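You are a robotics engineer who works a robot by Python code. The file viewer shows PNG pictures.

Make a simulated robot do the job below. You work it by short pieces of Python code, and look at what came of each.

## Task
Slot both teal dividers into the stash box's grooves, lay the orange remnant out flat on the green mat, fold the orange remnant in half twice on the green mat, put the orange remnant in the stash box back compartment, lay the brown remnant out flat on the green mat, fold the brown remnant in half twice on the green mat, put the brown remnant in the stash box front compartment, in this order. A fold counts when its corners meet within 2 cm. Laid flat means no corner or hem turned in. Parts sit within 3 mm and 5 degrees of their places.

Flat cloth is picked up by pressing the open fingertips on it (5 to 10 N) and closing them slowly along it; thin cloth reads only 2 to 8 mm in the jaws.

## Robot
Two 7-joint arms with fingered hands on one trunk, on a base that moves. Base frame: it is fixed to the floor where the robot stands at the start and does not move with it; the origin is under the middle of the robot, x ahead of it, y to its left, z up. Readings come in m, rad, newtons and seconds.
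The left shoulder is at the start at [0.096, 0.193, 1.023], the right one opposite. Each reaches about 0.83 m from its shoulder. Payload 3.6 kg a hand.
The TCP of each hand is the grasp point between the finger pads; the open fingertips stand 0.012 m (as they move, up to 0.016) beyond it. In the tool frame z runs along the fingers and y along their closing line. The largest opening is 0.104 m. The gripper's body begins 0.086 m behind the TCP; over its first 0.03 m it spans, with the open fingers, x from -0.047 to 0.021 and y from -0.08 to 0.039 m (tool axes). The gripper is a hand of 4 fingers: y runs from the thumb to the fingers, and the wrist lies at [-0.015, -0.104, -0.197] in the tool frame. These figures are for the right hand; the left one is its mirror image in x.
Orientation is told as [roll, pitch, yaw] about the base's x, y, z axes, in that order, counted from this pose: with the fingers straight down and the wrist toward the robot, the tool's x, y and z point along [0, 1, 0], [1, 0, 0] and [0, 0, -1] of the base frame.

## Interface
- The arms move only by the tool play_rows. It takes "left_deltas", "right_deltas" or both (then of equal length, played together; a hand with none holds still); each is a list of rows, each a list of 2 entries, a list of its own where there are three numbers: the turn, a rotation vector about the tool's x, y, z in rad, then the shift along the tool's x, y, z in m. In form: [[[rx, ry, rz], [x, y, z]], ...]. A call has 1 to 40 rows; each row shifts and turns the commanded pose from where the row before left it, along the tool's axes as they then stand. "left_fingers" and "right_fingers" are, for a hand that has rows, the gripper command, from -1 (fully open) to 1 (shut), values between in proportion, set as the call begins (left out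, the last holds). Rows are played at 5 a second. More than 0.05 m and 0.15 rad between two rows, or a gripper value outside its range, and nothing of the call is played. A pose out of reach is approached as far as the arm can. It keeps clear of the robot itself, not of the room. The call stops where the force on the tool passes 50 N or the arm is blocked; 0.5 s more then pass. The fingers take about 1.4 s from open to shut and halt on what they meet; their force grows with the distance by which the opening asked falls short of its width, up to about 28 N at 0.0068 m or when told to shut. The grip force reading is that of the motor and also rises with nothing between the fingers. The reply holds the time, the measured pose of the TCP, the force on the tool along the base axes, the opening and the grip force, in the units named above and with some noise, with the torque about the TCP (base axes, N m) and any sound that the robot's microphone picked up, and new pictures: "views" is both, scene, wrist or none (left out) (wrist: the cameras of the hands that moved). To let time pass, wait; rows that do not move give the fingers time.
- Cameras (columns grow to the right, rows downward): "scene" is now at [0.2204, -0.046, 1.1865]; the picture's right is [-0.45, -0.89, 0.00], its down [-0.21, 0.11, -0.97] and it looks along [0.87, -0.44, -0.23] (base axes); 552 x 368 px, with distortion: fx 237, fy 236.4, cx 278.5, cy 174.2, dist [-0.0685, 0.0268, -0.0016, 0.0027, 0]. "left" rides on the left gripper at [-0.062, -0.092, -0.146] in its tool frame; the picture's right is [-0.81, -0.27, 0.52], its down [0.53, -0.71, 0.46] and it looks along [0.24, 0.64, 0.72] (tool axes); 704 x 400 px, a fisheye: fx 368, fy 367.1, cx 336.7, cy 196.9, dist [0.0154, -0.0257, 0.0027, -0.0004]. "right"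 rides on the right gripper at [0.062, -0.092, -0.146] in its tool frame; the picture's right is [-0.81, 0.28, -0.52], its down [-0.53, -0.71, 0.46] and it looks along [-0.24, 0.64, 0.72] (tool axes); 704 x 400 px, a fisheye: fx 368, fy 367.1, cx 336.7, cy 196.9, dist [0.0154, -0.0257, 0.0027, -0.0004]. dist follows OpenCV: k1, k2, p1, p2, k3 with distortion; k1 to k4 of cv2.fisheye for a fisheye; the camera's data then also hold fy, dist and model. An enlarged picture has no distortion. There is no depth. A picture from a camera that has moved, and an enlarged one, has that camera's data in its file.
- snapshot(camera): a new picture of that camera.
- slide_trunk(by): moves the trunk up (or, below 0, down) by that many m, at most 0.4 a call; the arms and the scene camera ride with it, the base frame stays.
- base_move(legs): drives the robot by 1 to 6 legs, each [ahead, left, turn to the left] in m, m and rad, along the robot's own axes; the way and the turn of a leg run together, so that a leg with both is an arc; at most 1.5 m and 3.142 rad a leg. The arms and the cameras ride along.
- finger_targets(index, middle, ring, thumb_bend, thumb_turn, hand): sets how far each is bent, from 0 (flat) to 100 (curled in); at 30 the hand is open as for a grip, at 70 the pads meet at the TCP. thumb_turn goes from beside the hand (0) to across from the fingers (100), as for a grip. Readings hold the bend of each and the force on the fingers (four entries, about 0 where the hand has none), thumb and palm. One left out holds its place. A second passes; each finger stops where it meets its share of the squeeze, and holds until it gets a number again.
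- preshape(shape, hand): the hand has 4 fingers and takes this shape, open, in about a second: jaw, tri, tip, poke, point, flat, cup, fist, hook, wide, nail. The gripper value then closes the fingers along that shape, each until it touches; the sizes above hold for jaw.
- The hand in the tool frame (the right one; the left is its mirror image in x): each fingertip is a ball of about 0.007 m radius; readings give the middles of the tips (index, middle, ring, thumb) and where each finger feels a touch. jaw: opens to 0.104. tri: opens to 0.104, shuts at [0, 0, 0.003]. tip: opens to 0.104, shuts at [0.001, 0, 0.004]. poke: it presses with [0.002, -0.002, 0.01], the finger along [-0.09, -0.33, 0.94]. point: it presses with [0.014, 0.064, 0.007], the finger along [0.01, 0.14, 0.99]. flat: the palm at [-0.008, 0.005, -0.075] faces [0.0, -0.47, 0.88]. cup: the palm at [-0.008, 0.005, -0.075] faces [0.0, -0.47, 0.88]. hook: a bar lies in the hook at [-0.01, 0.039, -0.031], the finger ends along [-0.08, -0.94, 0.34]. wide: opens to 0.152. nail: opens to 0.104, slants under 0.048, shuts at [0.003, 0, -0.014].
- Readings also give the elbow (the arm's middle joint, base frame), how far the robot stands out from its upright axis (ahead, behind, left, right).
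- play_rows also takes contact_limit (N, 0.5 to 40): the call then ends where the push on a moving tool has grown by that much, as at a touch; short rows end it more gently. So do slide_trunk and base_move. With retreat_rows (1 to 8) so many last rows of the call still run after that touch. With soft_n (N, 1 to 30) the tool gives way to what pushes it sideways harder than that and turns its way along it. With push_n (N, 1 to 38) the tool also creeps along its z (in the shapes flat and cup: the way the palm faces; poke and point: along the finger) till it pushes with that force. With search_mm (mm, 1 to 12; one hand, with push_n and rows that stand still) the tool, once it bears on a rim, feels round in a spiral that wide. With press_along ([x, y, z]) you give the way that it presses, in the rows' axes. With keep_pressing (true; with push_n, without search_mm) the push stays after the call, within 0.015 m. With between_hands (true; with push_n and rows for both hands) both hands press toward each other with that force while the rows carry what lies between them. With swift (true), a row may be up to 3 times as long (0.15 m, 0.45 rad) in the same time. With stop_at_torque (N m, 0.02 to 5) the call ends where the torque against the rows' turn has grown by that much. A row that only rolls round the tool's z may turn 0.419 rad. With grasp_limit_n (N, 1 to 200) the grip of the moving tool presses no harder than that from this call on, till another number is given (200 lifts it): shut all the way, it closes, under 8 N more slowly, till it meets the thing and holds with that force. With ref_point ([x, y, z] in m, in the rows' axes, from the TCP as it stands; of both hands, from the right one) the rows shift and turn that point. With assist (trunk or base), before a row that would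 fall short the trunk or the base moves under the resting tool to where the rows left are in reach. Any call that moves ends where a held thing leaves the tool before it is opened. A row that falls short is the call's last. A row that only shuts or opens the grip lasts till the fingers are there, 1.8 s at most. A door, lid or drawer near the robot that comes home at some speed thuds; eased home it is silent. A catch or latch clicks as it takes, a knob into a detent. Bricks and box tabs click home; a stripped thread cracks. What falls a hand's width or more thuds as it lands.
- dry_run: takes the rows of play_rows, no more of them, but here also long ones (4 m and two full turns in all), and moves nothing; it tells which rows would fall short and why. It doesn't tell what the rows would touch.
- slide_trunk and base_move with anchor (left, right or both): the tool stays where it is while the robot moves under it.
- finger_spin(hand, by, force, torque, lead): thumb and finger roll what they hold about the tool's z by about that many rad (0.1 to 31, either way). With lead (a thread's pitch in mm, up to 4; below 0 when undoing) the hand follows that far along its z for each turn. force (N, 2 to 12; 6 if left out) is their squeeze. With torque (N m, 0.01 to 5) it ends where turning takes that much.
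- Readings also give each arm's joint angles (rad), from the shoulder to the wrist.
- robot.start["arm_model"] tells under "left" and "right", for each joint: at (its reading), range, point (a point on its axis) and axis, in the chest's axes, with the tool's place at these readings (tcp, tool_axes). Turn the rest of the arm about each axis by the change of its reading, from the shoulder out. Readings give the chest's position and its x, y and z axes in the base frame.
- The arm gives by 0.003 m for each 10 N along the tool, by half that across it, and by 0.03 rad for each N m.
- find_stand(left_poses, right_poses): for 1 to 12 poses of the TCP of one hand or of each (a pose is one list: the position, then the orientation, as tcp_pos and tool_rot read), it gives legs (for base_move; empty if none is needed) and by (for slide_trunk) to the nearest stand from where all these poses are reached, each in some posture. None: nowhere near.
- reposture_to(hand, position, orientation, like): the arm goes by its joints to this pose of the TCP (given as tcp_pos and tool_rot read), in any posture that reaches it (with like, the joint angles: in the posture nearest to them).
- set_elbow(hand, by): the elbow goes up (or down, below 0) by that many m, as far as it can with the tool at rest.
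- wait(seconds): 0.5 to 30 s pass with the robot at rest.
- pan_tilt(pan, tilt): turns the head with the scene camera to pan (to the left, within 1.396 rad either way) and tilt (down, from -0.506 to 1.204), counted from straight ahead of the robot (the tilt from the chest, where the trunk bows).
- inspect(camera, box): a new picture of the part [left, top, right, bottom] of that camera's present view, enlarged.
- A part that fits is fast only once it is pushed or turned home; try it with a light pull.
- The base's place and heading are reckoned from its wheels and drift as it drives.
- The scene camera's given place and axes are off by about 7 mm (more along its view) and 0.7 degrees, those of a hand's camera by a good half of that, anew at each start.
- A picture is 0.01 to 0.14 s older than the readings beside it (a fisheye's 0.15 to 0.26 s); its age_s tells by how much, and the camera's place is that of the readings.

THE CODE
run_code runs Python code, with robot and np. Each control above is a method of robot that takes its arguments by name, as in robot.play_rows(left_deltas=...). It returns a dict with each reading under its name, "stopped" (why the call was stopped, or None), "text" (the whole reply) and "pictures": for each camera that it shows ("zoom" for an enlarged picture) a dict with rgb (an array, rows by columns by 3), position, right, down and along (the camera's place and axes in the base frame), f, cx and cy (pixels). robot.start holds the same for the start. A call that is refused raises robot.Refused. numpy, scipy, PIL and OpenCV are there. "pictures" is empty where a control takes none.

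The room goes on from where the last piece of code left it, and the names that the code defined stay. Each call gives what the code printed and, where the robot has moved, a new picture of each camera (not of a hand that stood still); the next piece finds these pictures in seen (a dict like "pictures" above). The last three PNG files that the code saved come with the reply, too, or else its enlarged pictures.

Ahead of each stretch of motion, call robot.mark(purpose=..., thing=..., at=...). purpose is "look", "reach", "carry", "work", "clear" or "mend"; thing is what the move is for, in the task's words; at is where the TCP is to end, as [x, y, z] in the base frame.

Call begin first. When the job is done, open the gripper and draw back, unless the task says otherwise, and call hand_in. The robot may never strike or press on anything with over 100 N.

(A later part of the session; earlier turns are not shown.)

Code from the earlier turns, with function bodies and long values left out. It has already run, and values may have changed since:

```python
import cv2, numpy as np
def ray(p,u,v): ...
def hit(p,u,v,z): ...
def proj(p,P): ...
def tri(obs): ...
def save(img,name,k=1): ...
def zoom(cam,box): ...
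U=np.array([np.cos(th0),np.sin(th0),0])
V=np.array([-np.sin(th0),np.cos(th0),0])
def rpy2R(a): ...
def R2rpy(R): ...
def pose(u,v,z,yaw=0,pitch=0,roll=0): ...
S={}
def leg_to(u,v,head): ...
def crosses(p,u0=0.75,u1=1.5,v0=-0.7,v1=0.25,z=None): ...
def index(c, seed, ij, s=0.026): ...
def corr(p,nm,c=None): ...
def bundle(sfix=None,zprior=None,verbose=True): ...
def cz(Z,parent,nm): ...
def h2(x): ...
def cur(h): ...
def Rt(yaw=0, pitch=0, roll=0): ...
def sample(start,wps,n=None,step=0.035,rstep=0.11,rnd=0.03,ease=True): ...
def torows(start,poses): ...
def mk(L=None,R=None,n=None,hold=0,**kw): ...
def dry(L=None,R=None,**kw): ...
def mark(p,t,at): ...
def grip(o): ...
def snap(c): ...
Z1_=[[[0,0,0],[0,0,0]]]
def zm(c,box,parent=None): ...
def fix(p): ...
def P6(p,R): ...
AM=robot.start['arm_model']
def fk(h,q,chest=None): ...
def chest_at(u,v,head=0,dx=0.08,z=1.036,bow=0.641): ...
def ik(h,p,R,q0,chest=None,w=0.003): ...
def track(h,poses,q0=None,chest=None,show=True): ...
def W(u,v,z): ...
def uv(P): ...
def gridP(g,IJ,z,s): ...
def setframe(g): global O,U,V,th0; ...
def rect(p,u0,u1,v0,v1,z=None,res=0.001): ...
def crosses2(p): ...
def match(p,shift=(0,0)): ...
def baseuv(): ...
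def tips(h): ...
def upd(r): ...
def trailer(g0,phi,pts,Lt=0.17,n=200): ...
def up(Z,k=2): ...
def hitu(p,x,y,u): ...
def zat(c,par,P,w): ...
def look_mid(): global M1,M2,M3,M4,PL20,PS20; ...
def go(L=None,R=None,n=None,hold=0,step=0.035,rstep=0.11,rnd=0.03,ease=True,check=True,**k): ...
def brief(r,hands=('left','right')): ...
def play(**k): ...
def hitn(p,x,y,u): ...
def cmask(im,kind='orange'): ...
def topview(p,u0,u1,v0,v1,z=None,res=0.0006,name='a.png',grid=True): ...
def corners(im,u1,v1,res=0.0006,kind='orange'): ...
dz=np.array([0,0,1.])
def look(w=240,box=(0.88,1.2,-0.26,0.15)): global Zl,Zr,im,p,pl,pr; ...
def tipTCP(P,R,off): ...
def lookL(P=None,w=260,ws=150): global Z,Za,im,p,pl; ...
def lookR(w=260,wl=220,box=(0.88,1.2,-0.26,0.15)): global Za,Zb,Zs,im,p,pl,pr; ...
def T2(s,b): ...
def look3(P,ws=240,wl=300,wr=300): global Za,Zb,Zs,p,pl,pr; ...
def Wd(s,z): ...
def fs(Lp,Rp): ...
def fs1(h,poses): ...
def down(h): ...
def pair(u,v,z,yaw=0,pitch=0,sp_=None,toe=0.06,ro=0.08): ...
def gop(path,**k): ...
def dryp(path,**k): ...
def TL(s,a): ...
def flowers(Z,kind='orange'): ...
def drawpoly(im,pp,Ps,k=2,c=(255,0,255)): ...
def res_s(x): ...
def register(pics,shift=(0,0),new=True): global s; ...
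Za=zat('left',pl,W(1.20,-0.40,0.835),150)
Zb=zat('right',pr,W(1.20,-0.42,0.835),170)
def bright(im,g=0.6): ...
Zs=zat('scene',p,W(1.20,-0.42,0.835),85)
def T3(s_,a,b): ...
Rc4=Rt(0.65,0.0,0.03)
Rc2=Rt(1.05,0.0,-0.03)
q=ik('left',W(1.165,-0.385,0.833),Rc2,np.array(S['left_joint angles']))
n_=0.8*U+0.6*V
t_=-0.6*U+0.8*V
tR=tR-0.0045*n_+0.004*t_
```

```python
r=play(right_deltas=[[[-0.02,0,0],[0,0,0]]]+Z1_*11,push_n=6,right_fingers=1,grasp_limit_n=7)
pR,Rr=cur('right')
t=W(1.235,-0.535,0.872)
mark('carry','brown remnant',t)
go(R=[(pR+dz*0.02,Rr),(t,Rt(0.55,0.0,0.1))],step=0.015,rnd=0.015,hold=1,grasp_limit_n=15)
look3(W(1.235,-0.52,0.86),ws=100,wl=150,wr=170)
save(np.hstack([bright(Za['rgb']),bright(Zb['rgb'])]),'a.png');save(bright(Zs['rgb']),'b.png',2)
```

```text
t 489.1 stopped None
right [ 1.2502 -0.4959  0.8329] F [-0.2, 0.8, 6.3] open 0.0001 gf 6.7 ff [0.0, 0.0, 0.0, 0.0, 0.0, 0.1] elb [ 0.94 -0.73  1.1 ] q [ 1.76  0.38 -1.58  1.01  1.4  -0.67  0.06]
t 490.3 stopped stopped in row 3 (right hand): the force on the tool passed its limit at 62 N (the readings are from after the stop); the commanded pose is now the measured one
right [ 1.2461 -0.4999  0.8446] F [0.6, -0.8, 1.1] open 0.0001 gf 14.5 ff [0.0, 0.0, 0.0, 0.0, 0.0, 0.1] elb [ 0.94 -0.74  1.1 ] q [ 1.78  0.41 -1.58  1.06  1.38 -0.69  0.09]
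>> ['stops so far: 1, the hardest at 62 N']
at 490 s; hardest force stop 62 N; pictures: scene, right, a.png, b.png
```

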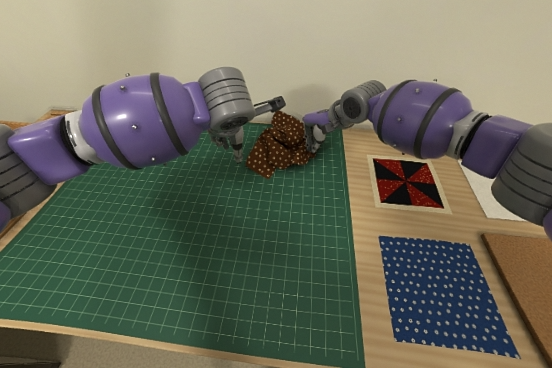

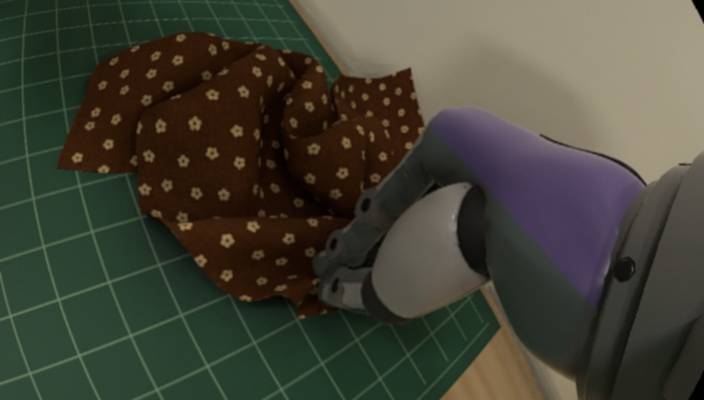

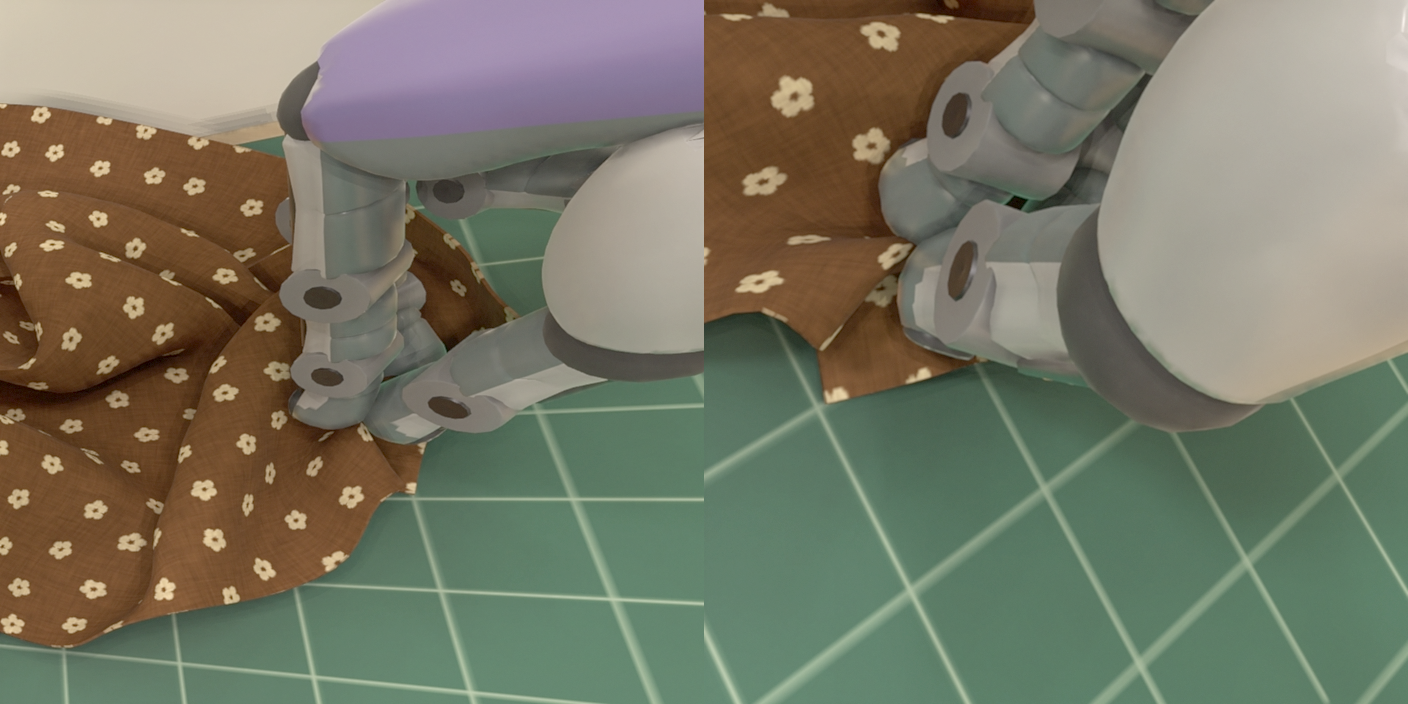

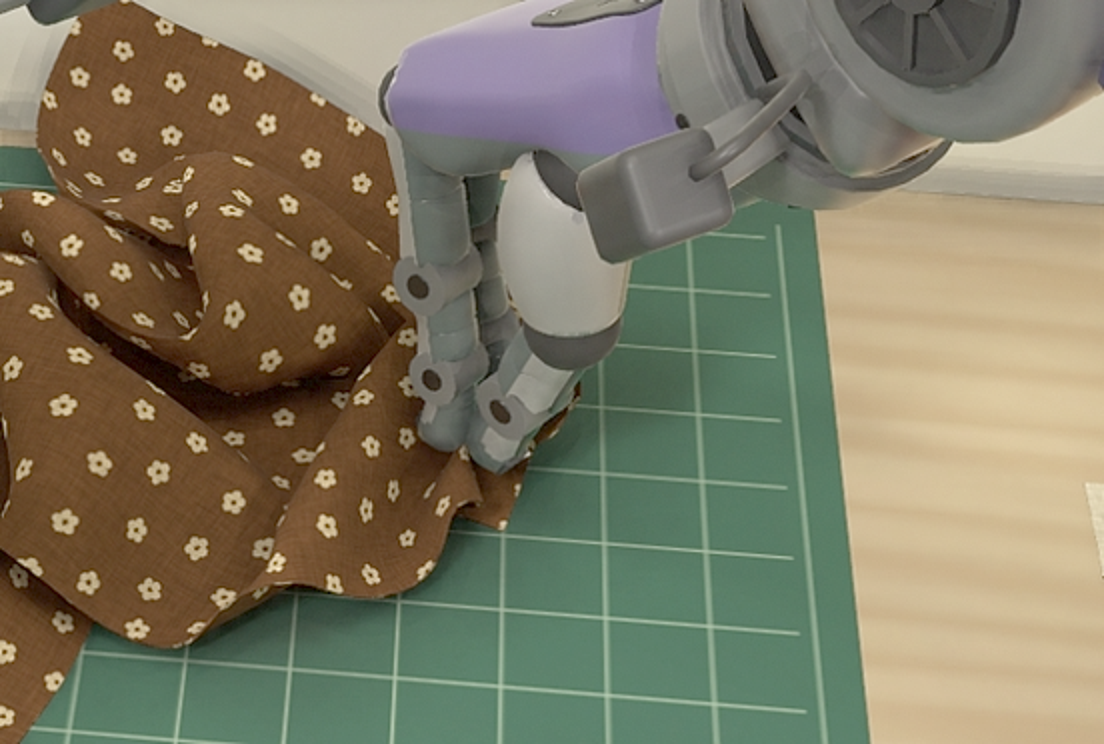

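```python
tips('right')
pR,Rr=cur('right')
t=W(1.235,-0.525,0.885)
mark('carry','brown remnant',t)
go(R=[(pR+dz*0.015,Rr),(t,Rt(0.55,0.0,0.1))],step=0.008,rnd=0.015,hold=1,contact_limit=4)
look3(W(1.235,-0.52,0.87),ws=100,wl=150,wr=170)
save(np.hstack([bright(Za['rgb']),bright(Zb['rgb'])]),'a.png');save(bright(Zs['rgb']),'b.png',2)
```

```text
tips uv [[1.2405, -0.4935, 0.8423], [1.2537, -0.5074, 0.8408], [1.2585, -0.5244, 0.9097], [1.2394, -0.5051, 0.8418]]
t 492.8 stopped None
right [ 1.2373 -0.5273  0.883 ] F [0.3, -0.2, 0.7] open 0.0001 gf 14.7 ff [0.0, 0.0, 0.0, 0.0, 0.1, 0.0] elb [ 0.94 -0.78  1.12] q [ 1.83  0.53 -1.54  1.2   1.39 -0.78  0.22]
>> ['stops so far: 1, the hardest at 62 N']
at 493 s; pictures: scene, right, a.png, b.png
```

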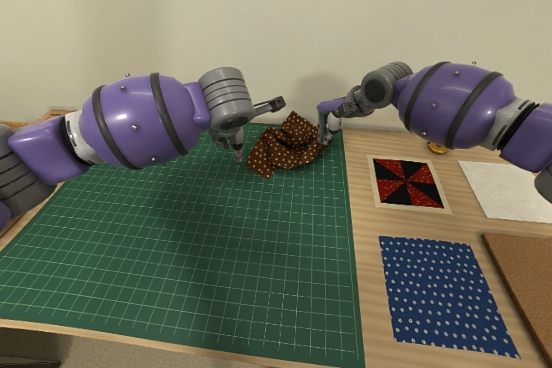

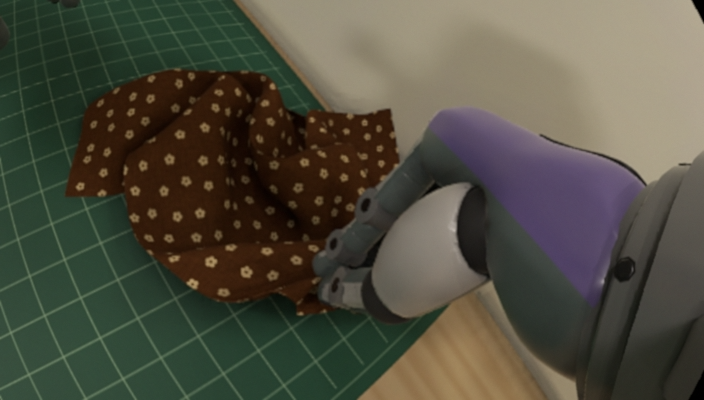

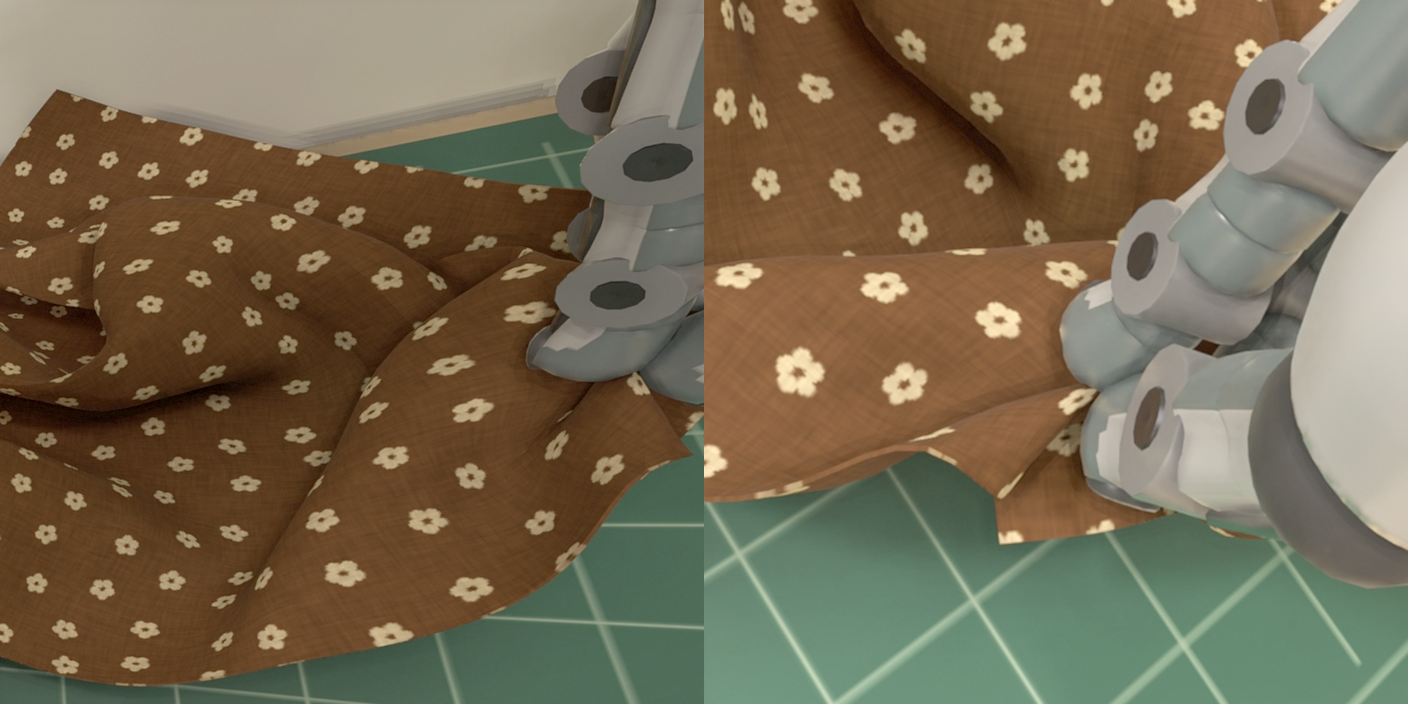

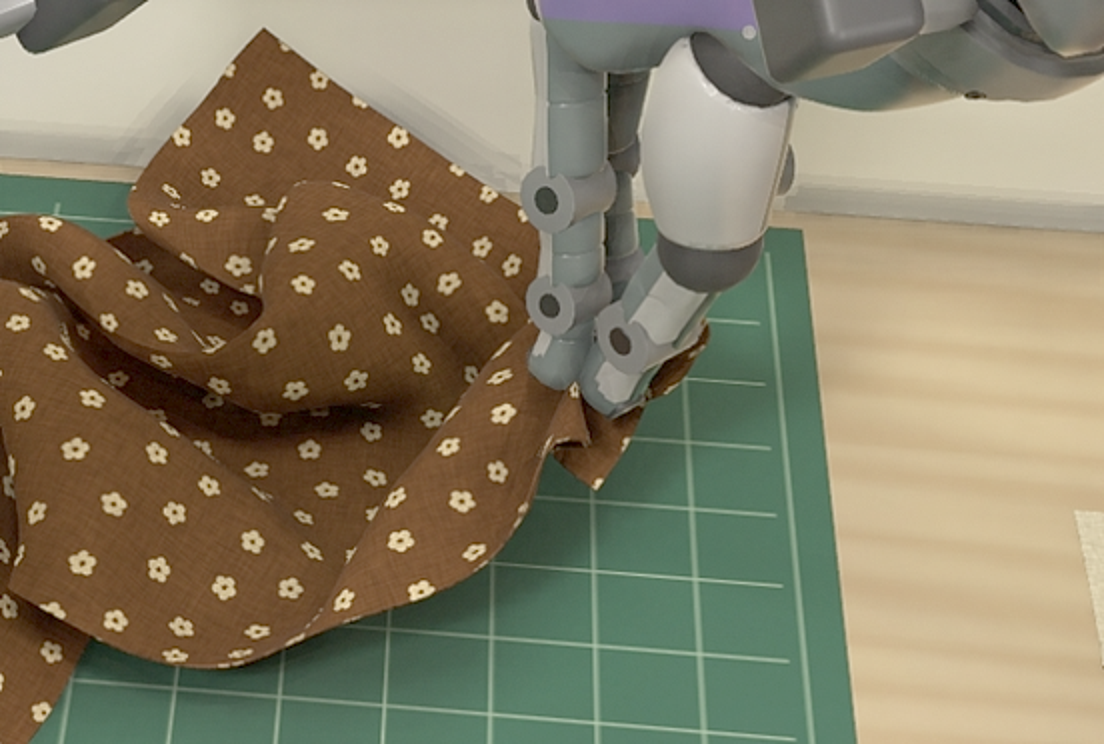

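```python
look3(W(1.17,-0.375,0.83),ws=80,wl=220,wr=150)
save(np.hstack([bright(Za['rgb']),bright(Zb['rgb'])]),'a.png');save(bright(Zs['rgb']),'b.png',2)
```

```text
at 493 s; pictures: a.png, b.png
```

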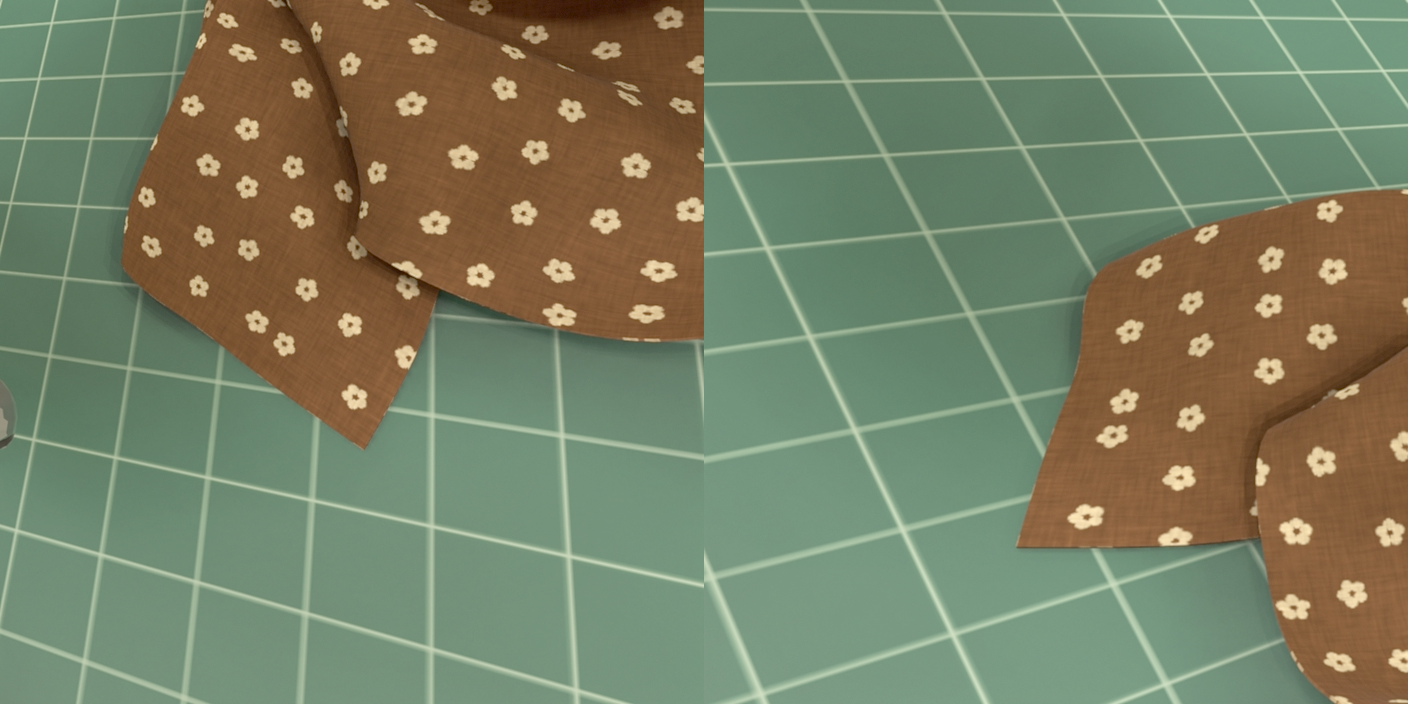

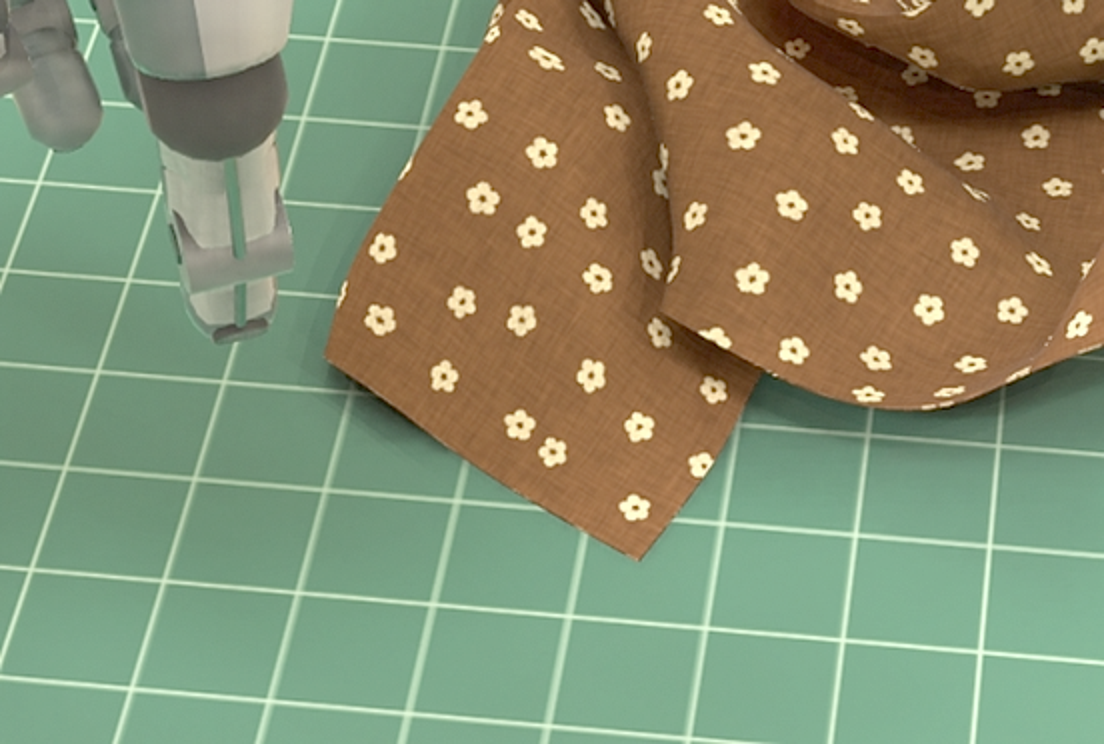

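```python
tL=W(1.1645,-0.378,0.833)
mark('reach','brown remnant',tL)
go(L=[(tL+dz*0.055+0.02*V,Rt(0.9,0,-0.03)),(tL+dz*0.02,Rc2)],R=[(W(1.236,-0.545,0.892),Rt(0.42,0,0.17)),(W(1.235,-0.552,0.895),Rt(0.35,0,0.2))],left_fingers=grip(0.034),hold=2,step=0.02)
tips('left')
look3(W(1.16,-0.385,0.835),ws=80,wl=170,wr=130)
save(np.hstack([bright(Za['rgb']),bright(Zb['rgb'])]),'a.png');save(bright(Zs['rgb']),'b.png',2)
```

```text
t 495.0 stopped None
left [ 1.164  -0.3767  0.8523] F [0.5, -0.7, -0.3] open 0.0338 gf 0.0 ff [0.0, 0.1, 0.1, 0.0, 0.1, 0.0] elb [ 0.92 -0.22  1.06] q [ 1.63  0.2  -1.36  1.3   0.56 -1.83  1.98]
right [ 1.2336 -0.5507  0.8946] F [-0.1, -0.5, 0.5] open 0.0001 gf 15.7 ff [0.0, 0.0, 0.0, 0.1, 0.1, 0.1] elb [ 0.92 -0.81  1.12] q [ 1.83  0.62 -1.52  1.3   1.32 -0.78  0.49]
>> ['stops so far: 1, the hardest at 62 N']
tips uv [[1.1833, -0.3602, 0.8489], [1.1687, -0.3512, 0.8498], [1.1375, -0.3687, 0.9061], [1.1511, -0.3984, 0.8498]]
at 495 s; pictures: scene, right, left, a.png, b.png
```

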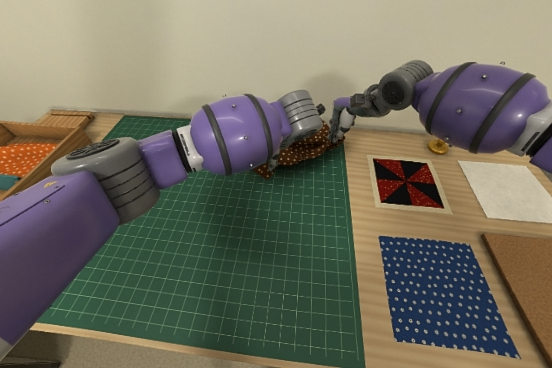

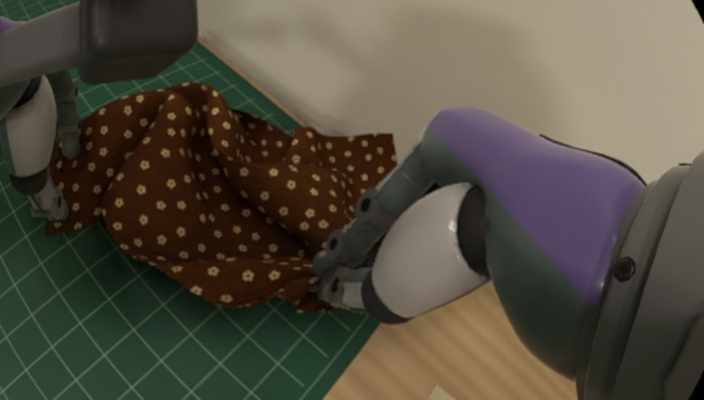

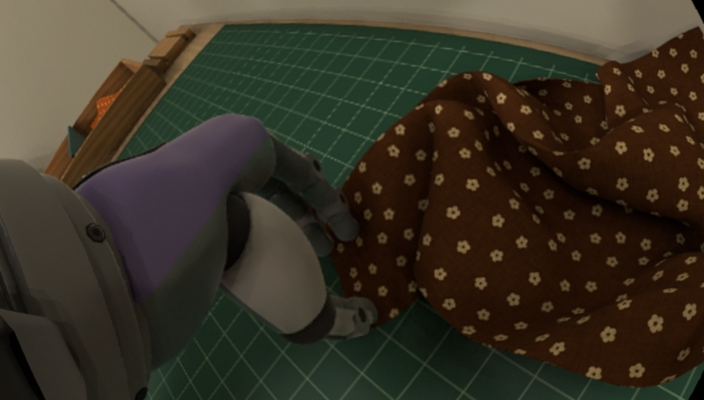

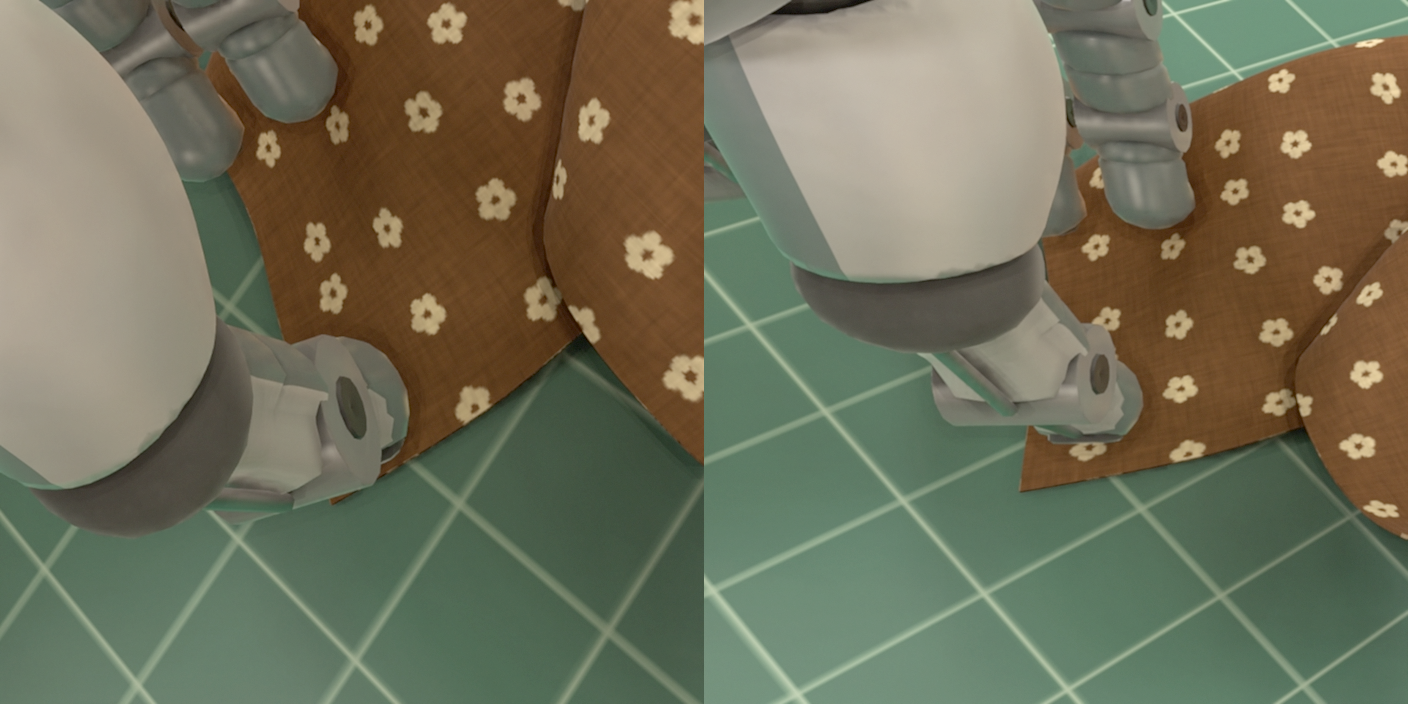

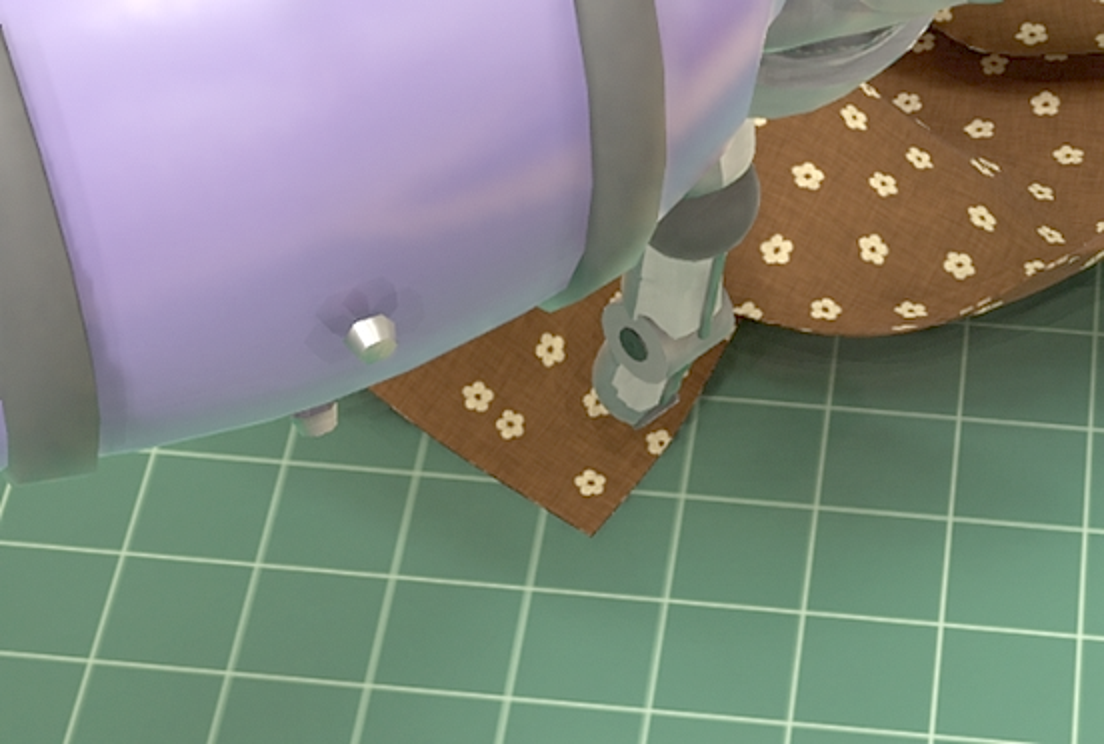

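```python
print(T2((635,385),(1100-704,400)),uv(hit(Zs,h2(592),h2(536),0.821)).round(4))
mark('work','brown remnant',tL)
go(L=[(tL+dz*0.002,Rc2)],n=4,contact_limit=4)
r=play(left_deltas=Z1_*3,push_n=6)
tips('left')
look3(W(1.16,-0.385,0.83),ws=80,wl=170,wr=130)
save(np.hstack([bright(Za['rgb']),bright(Zb['rgb'])]),'a.png');save(bright(Zs['rgb']),'b.png',2)
```

```text
(array([ 1.1522, -0.3997,  0.8435]), [0.0001, 0.0001]) [ 1.1337 -0.3935  0.821 ]
t 496.4 stopped None
left [ 1.1658 -0.3784  0.8363] F [-0.3, 0.6, 0.1] open 0.0338 gf 0.1 ff [0.1, 0.0, 0.1, 0.0, 0.0, 0.1] elb [ 0.92 -0.23  1.06] q [ 1.62  0.18 -1.4   1.25  0.56 -1.79  2.01]
>> ['stops so far: 1, the hardest at 62 N']
t 497.4 stopped None
left [ 1.1661 -0.3777  0.8318] F [-1.2, 1.3, 6.7] open 0.0329 gf 0.2 ff [0.0, 0.0, 0.1, 0.1, 0.1, 0.0] elb [ 0.92 -0.23  1.06] q [ 1.62  0.18 -1.4   1.25  0.55 -1.78  2.01]
>> ['stops so far: 1, the hardest at 62 N']
tips uv [[1.1852, -0.3618, 0.8284], [1.1692, -0.3524, 0.8281], [1.1388, -0.3703, 0.8853], [1.1534, -0.3995, 0.829]]
at 497 s; pictures: scene, left, a.png, b.png
```

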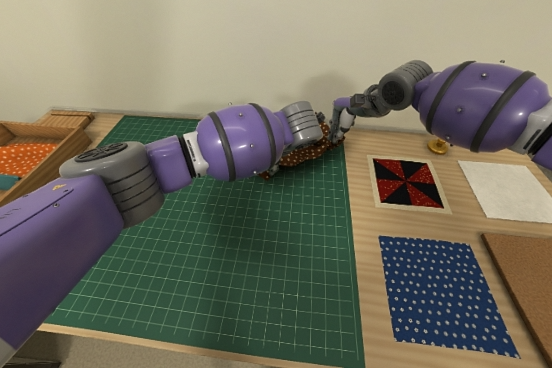

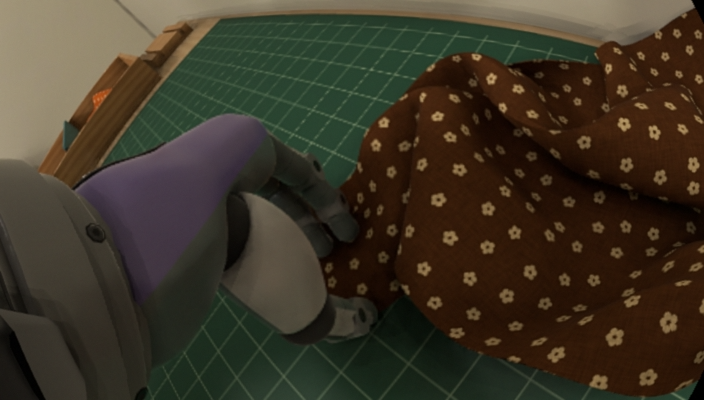

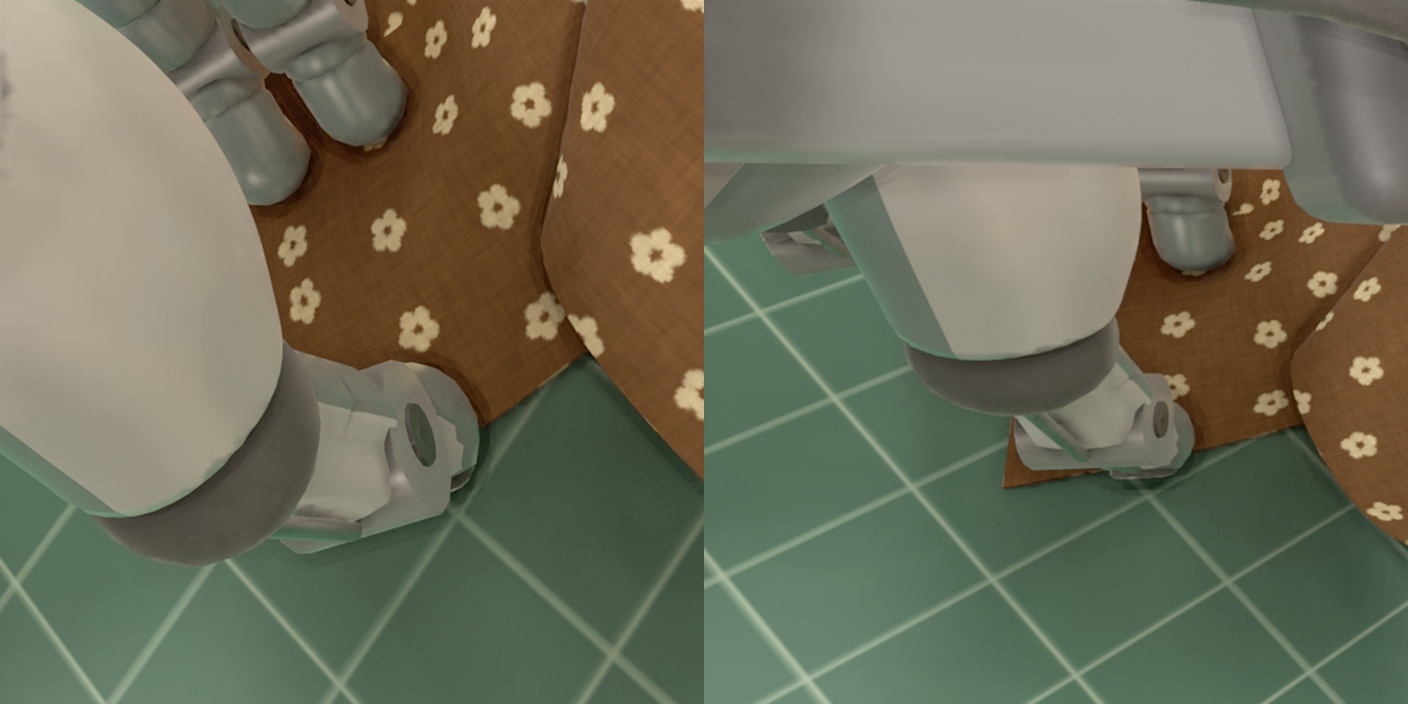

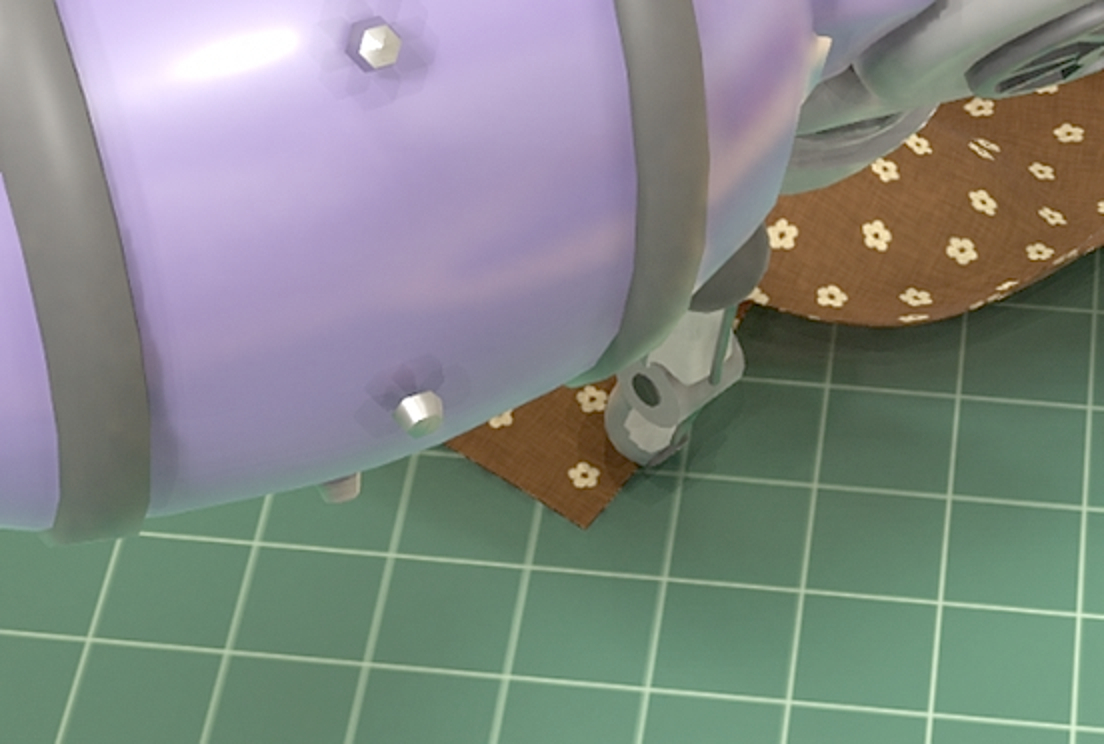

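```python
r=play(left_deltas=Z1_*9,push_n=5,left_fingers=1,grasp_limit_n=7)
pL,Rl=cur('left')
t=pL+dz*0.035+0.012*V-0.01*U
mark('carry','brown remnant',t)
go(L=[(pL+dz*0.015,Rl),(t,Rt(0.85,0,-0.06))],step=0.006,rnd=0.01,hold=1,contact_limit=12,grasp_limit_n=14)
look3(W(1.16,-0.375,0.85),ws=100,wl=220,wr=150)
save(np.hstack([bright(Za['rgb']),bright(Zb['rgb'])]),'a.png');save(bright(Zs['rgb']),'b.png',2)
```

```text
t 499.7 stopped None
left [ 1.1659 -0.3783  0.8319] F [1.1, 0.6, 2.9] open 0.0 gf 6.8 ff [0.0, 0.1, 0.0, 0.0, 0.0, 0.1] elb [ 0.92 -0.23  1.06] q [ 1.62  0.18 -1.4   1.25  0.55 -1.78  2.01]
>> ['stops so far: 1, the hardest at 62 N']
t 502.3 stopped None
left [ 1.1549 -0.3672  0.8686] F [0.6, -0.5, 0.4] open 0.0 gf 14.8 ff [0.1, 0.0, 0.1, 0.1, 0.0, 0.0] elb [ 0.91 -0.18  1.07] q [ 1.64  0.34 -1.39  1.52  0.56 -1.77  1.9 ]
>> ['stops so far: 1, the hardest at 62 N']
at 504 s; pictures: scene, left, a.png, b.png
```

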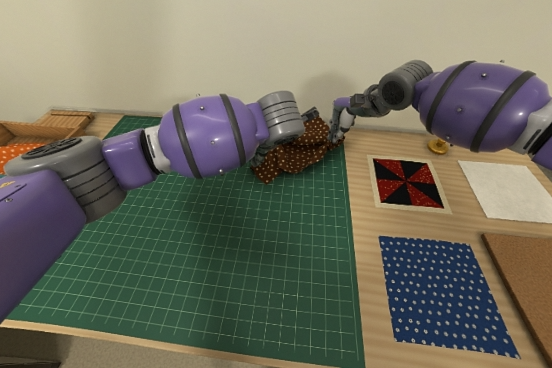

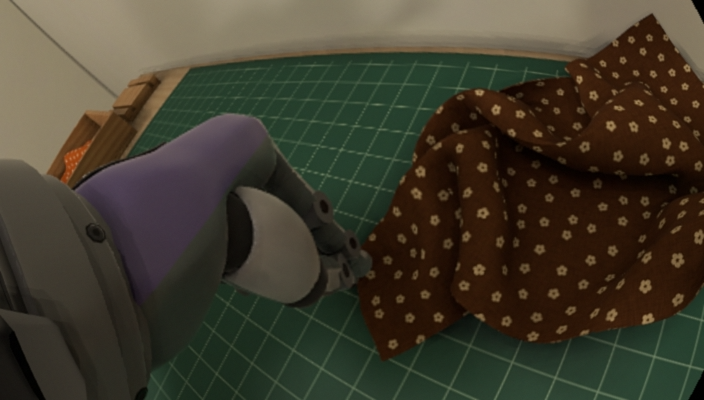

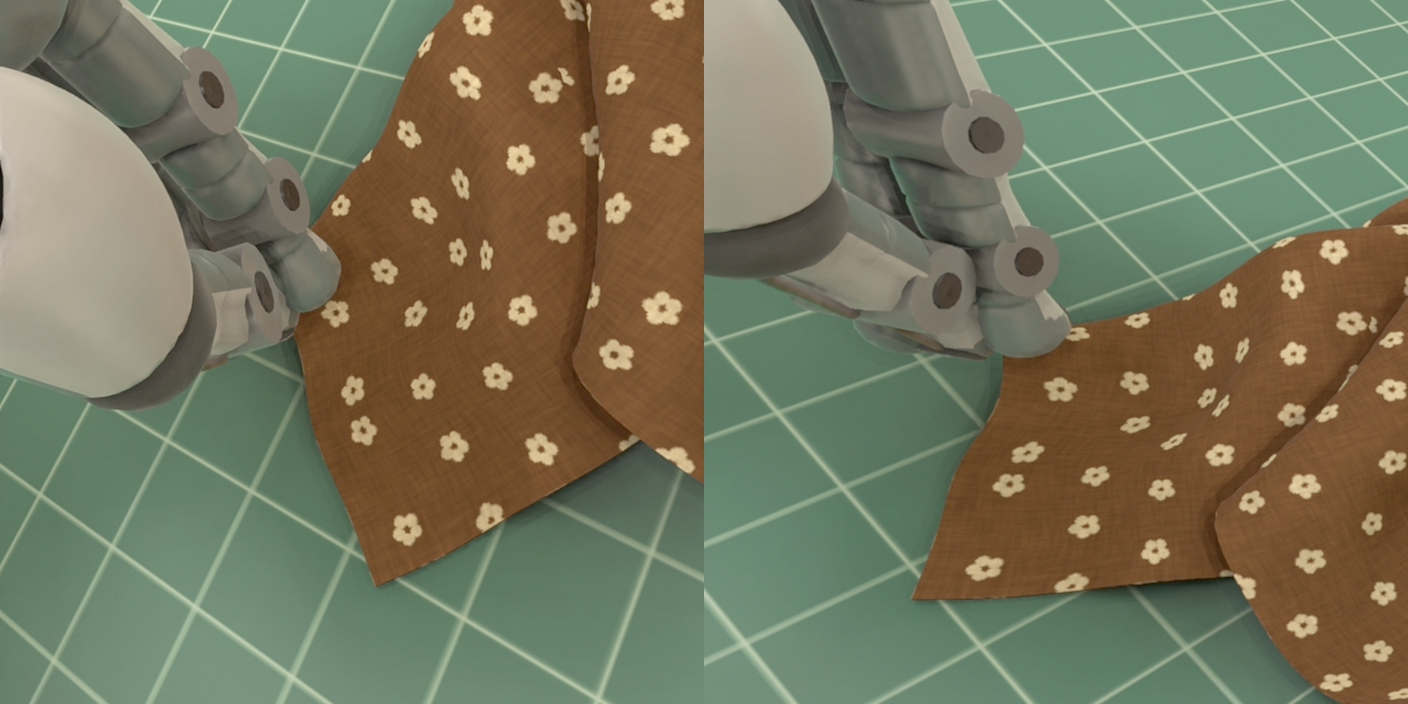

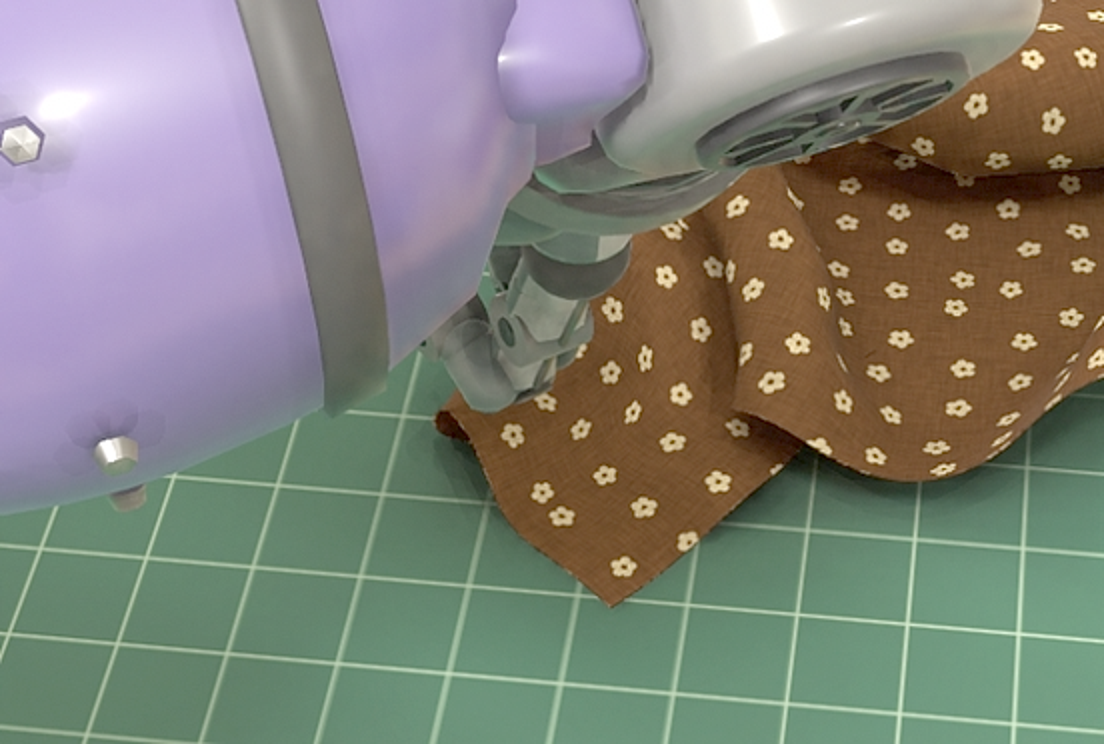

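```python
Lp=[(W(1.13,-0.32,0.905),Rt(0.5,0,-0.1)),(W(1.06,-0.27,0.97),Rt(0.1,0.1,-0.5)),(W(1.04,-0.30,1.0),Rt(0.0,0.1,-0.9))]
Rp=[(W(1.21,-0.545,0.99),Rt(0.3,0.05,0.2)),(W(1.13,-0.53,1.14),Rt(0.25,0.25,0.2)),(W(1.06,-0.52,1.27),Rt(0.2,0.45,0.2))]
dry(L=Lp,R=Rp)
for h,P in(('left',Lp),('right',Rp)):
    q=np.array(S[h+'_joint angles'])
    for a,b in P:
        q,e,el=ik(h,a,b,q);print(h,q.round(2),round(e,4),el.round(2))
```

```text
every row is in reach
left fingertips at the last pose, as now bent (base frame): [[0.71, -0.821, 1.002], [0.718, -0.813, 0.989], [0.741, -0.758, 1.014], [0.714, -0.815, 0.996]]
right fingertips at the last pose, as now bent (base frame): [[0.618, -1.002, 1.27], [0.613, -1.021, 1.267], [0.573, -1.034, 1.323], [0.608, -1.007, 1.263]]
left [ 1.66  0.67 -1.36  1.88  0.63 -1.57  1.63] 0.0 [ 0.87 -0.09  1.09]
left [ 1.61  1.31 -1.29  2.23  0.9  -0.76  1.33] 0.0001 [0.72 0.02 1.14]
left [ 1.52  1.4  -1.29  2.17  1.49 -0.31  0.91] 0.0003 [0.69 0.03 1.15]
right [ 1.99  0.73 -1.51  1.57  1.25 -0.92  0.74] 0.0 [ 0.91 -0.83  1.17]
right [ 2.21  0.88 -1.37  2.02  1.16 -1.16  1.08] 0.0001 [ 0.88 -0.87  1.22]
right [ 2.46  0.87 -1.23  2.18  1.22 -1.37  1.26] 0.0 [ 0.86 -0.87  1.28]
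at 506 s; pictures: scene
```

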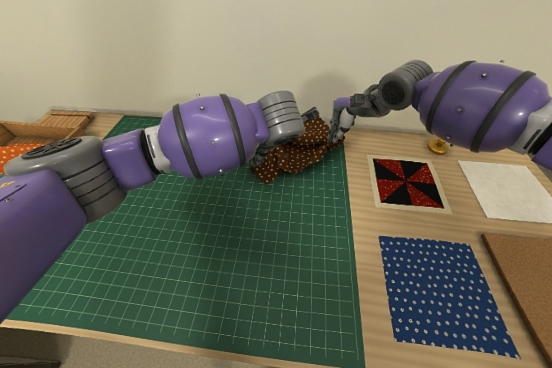

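```python
mark('carry','brown remnant',Rp[-1][0])
go(L=Lp,R=Rp,step=0.025,rnd=0.05,hold=3,left_fingers=grip(0.05))
look3(W(1.06,-0.50,1.02),ws=330,wl=400,wr=400)
save(np.hstack([bright(Za['rgb']),bright(Zb['rgb'])]),'a.png');save(bright(Zs['rgb']),'b.png',2)
```

```text
t 511.6 stopped None
left [ 1.0413 -0.298   0.9971] F [-0.4, -0.6, -0.3] open 0.0492 gf 0.0 ff [0.0, 0.0, 0.0, 0.0, 0.0, 0.0] elb [0.69 0.03 1.14] q [ 1.46  1.38 -1.24  2.15  1.52 -0.31  0.86]
right [ 1.0622 -0.5172  1.2705] F [-0.2, 0.2, -0.6] open 0.0001 gf 15.1 ff [0.0, 0.0, 0.1, 0.0, 0.0, 0.0] elb [ 0.86 -0.87  1.28] q [ 2.46  0.86 -1.24  2.17  1.22 -1.37  1.26]
>> ['stops so far: 1, the hardest at 62 N']
at 513 s; pictures: scene, right, left, a.png, b.png
```

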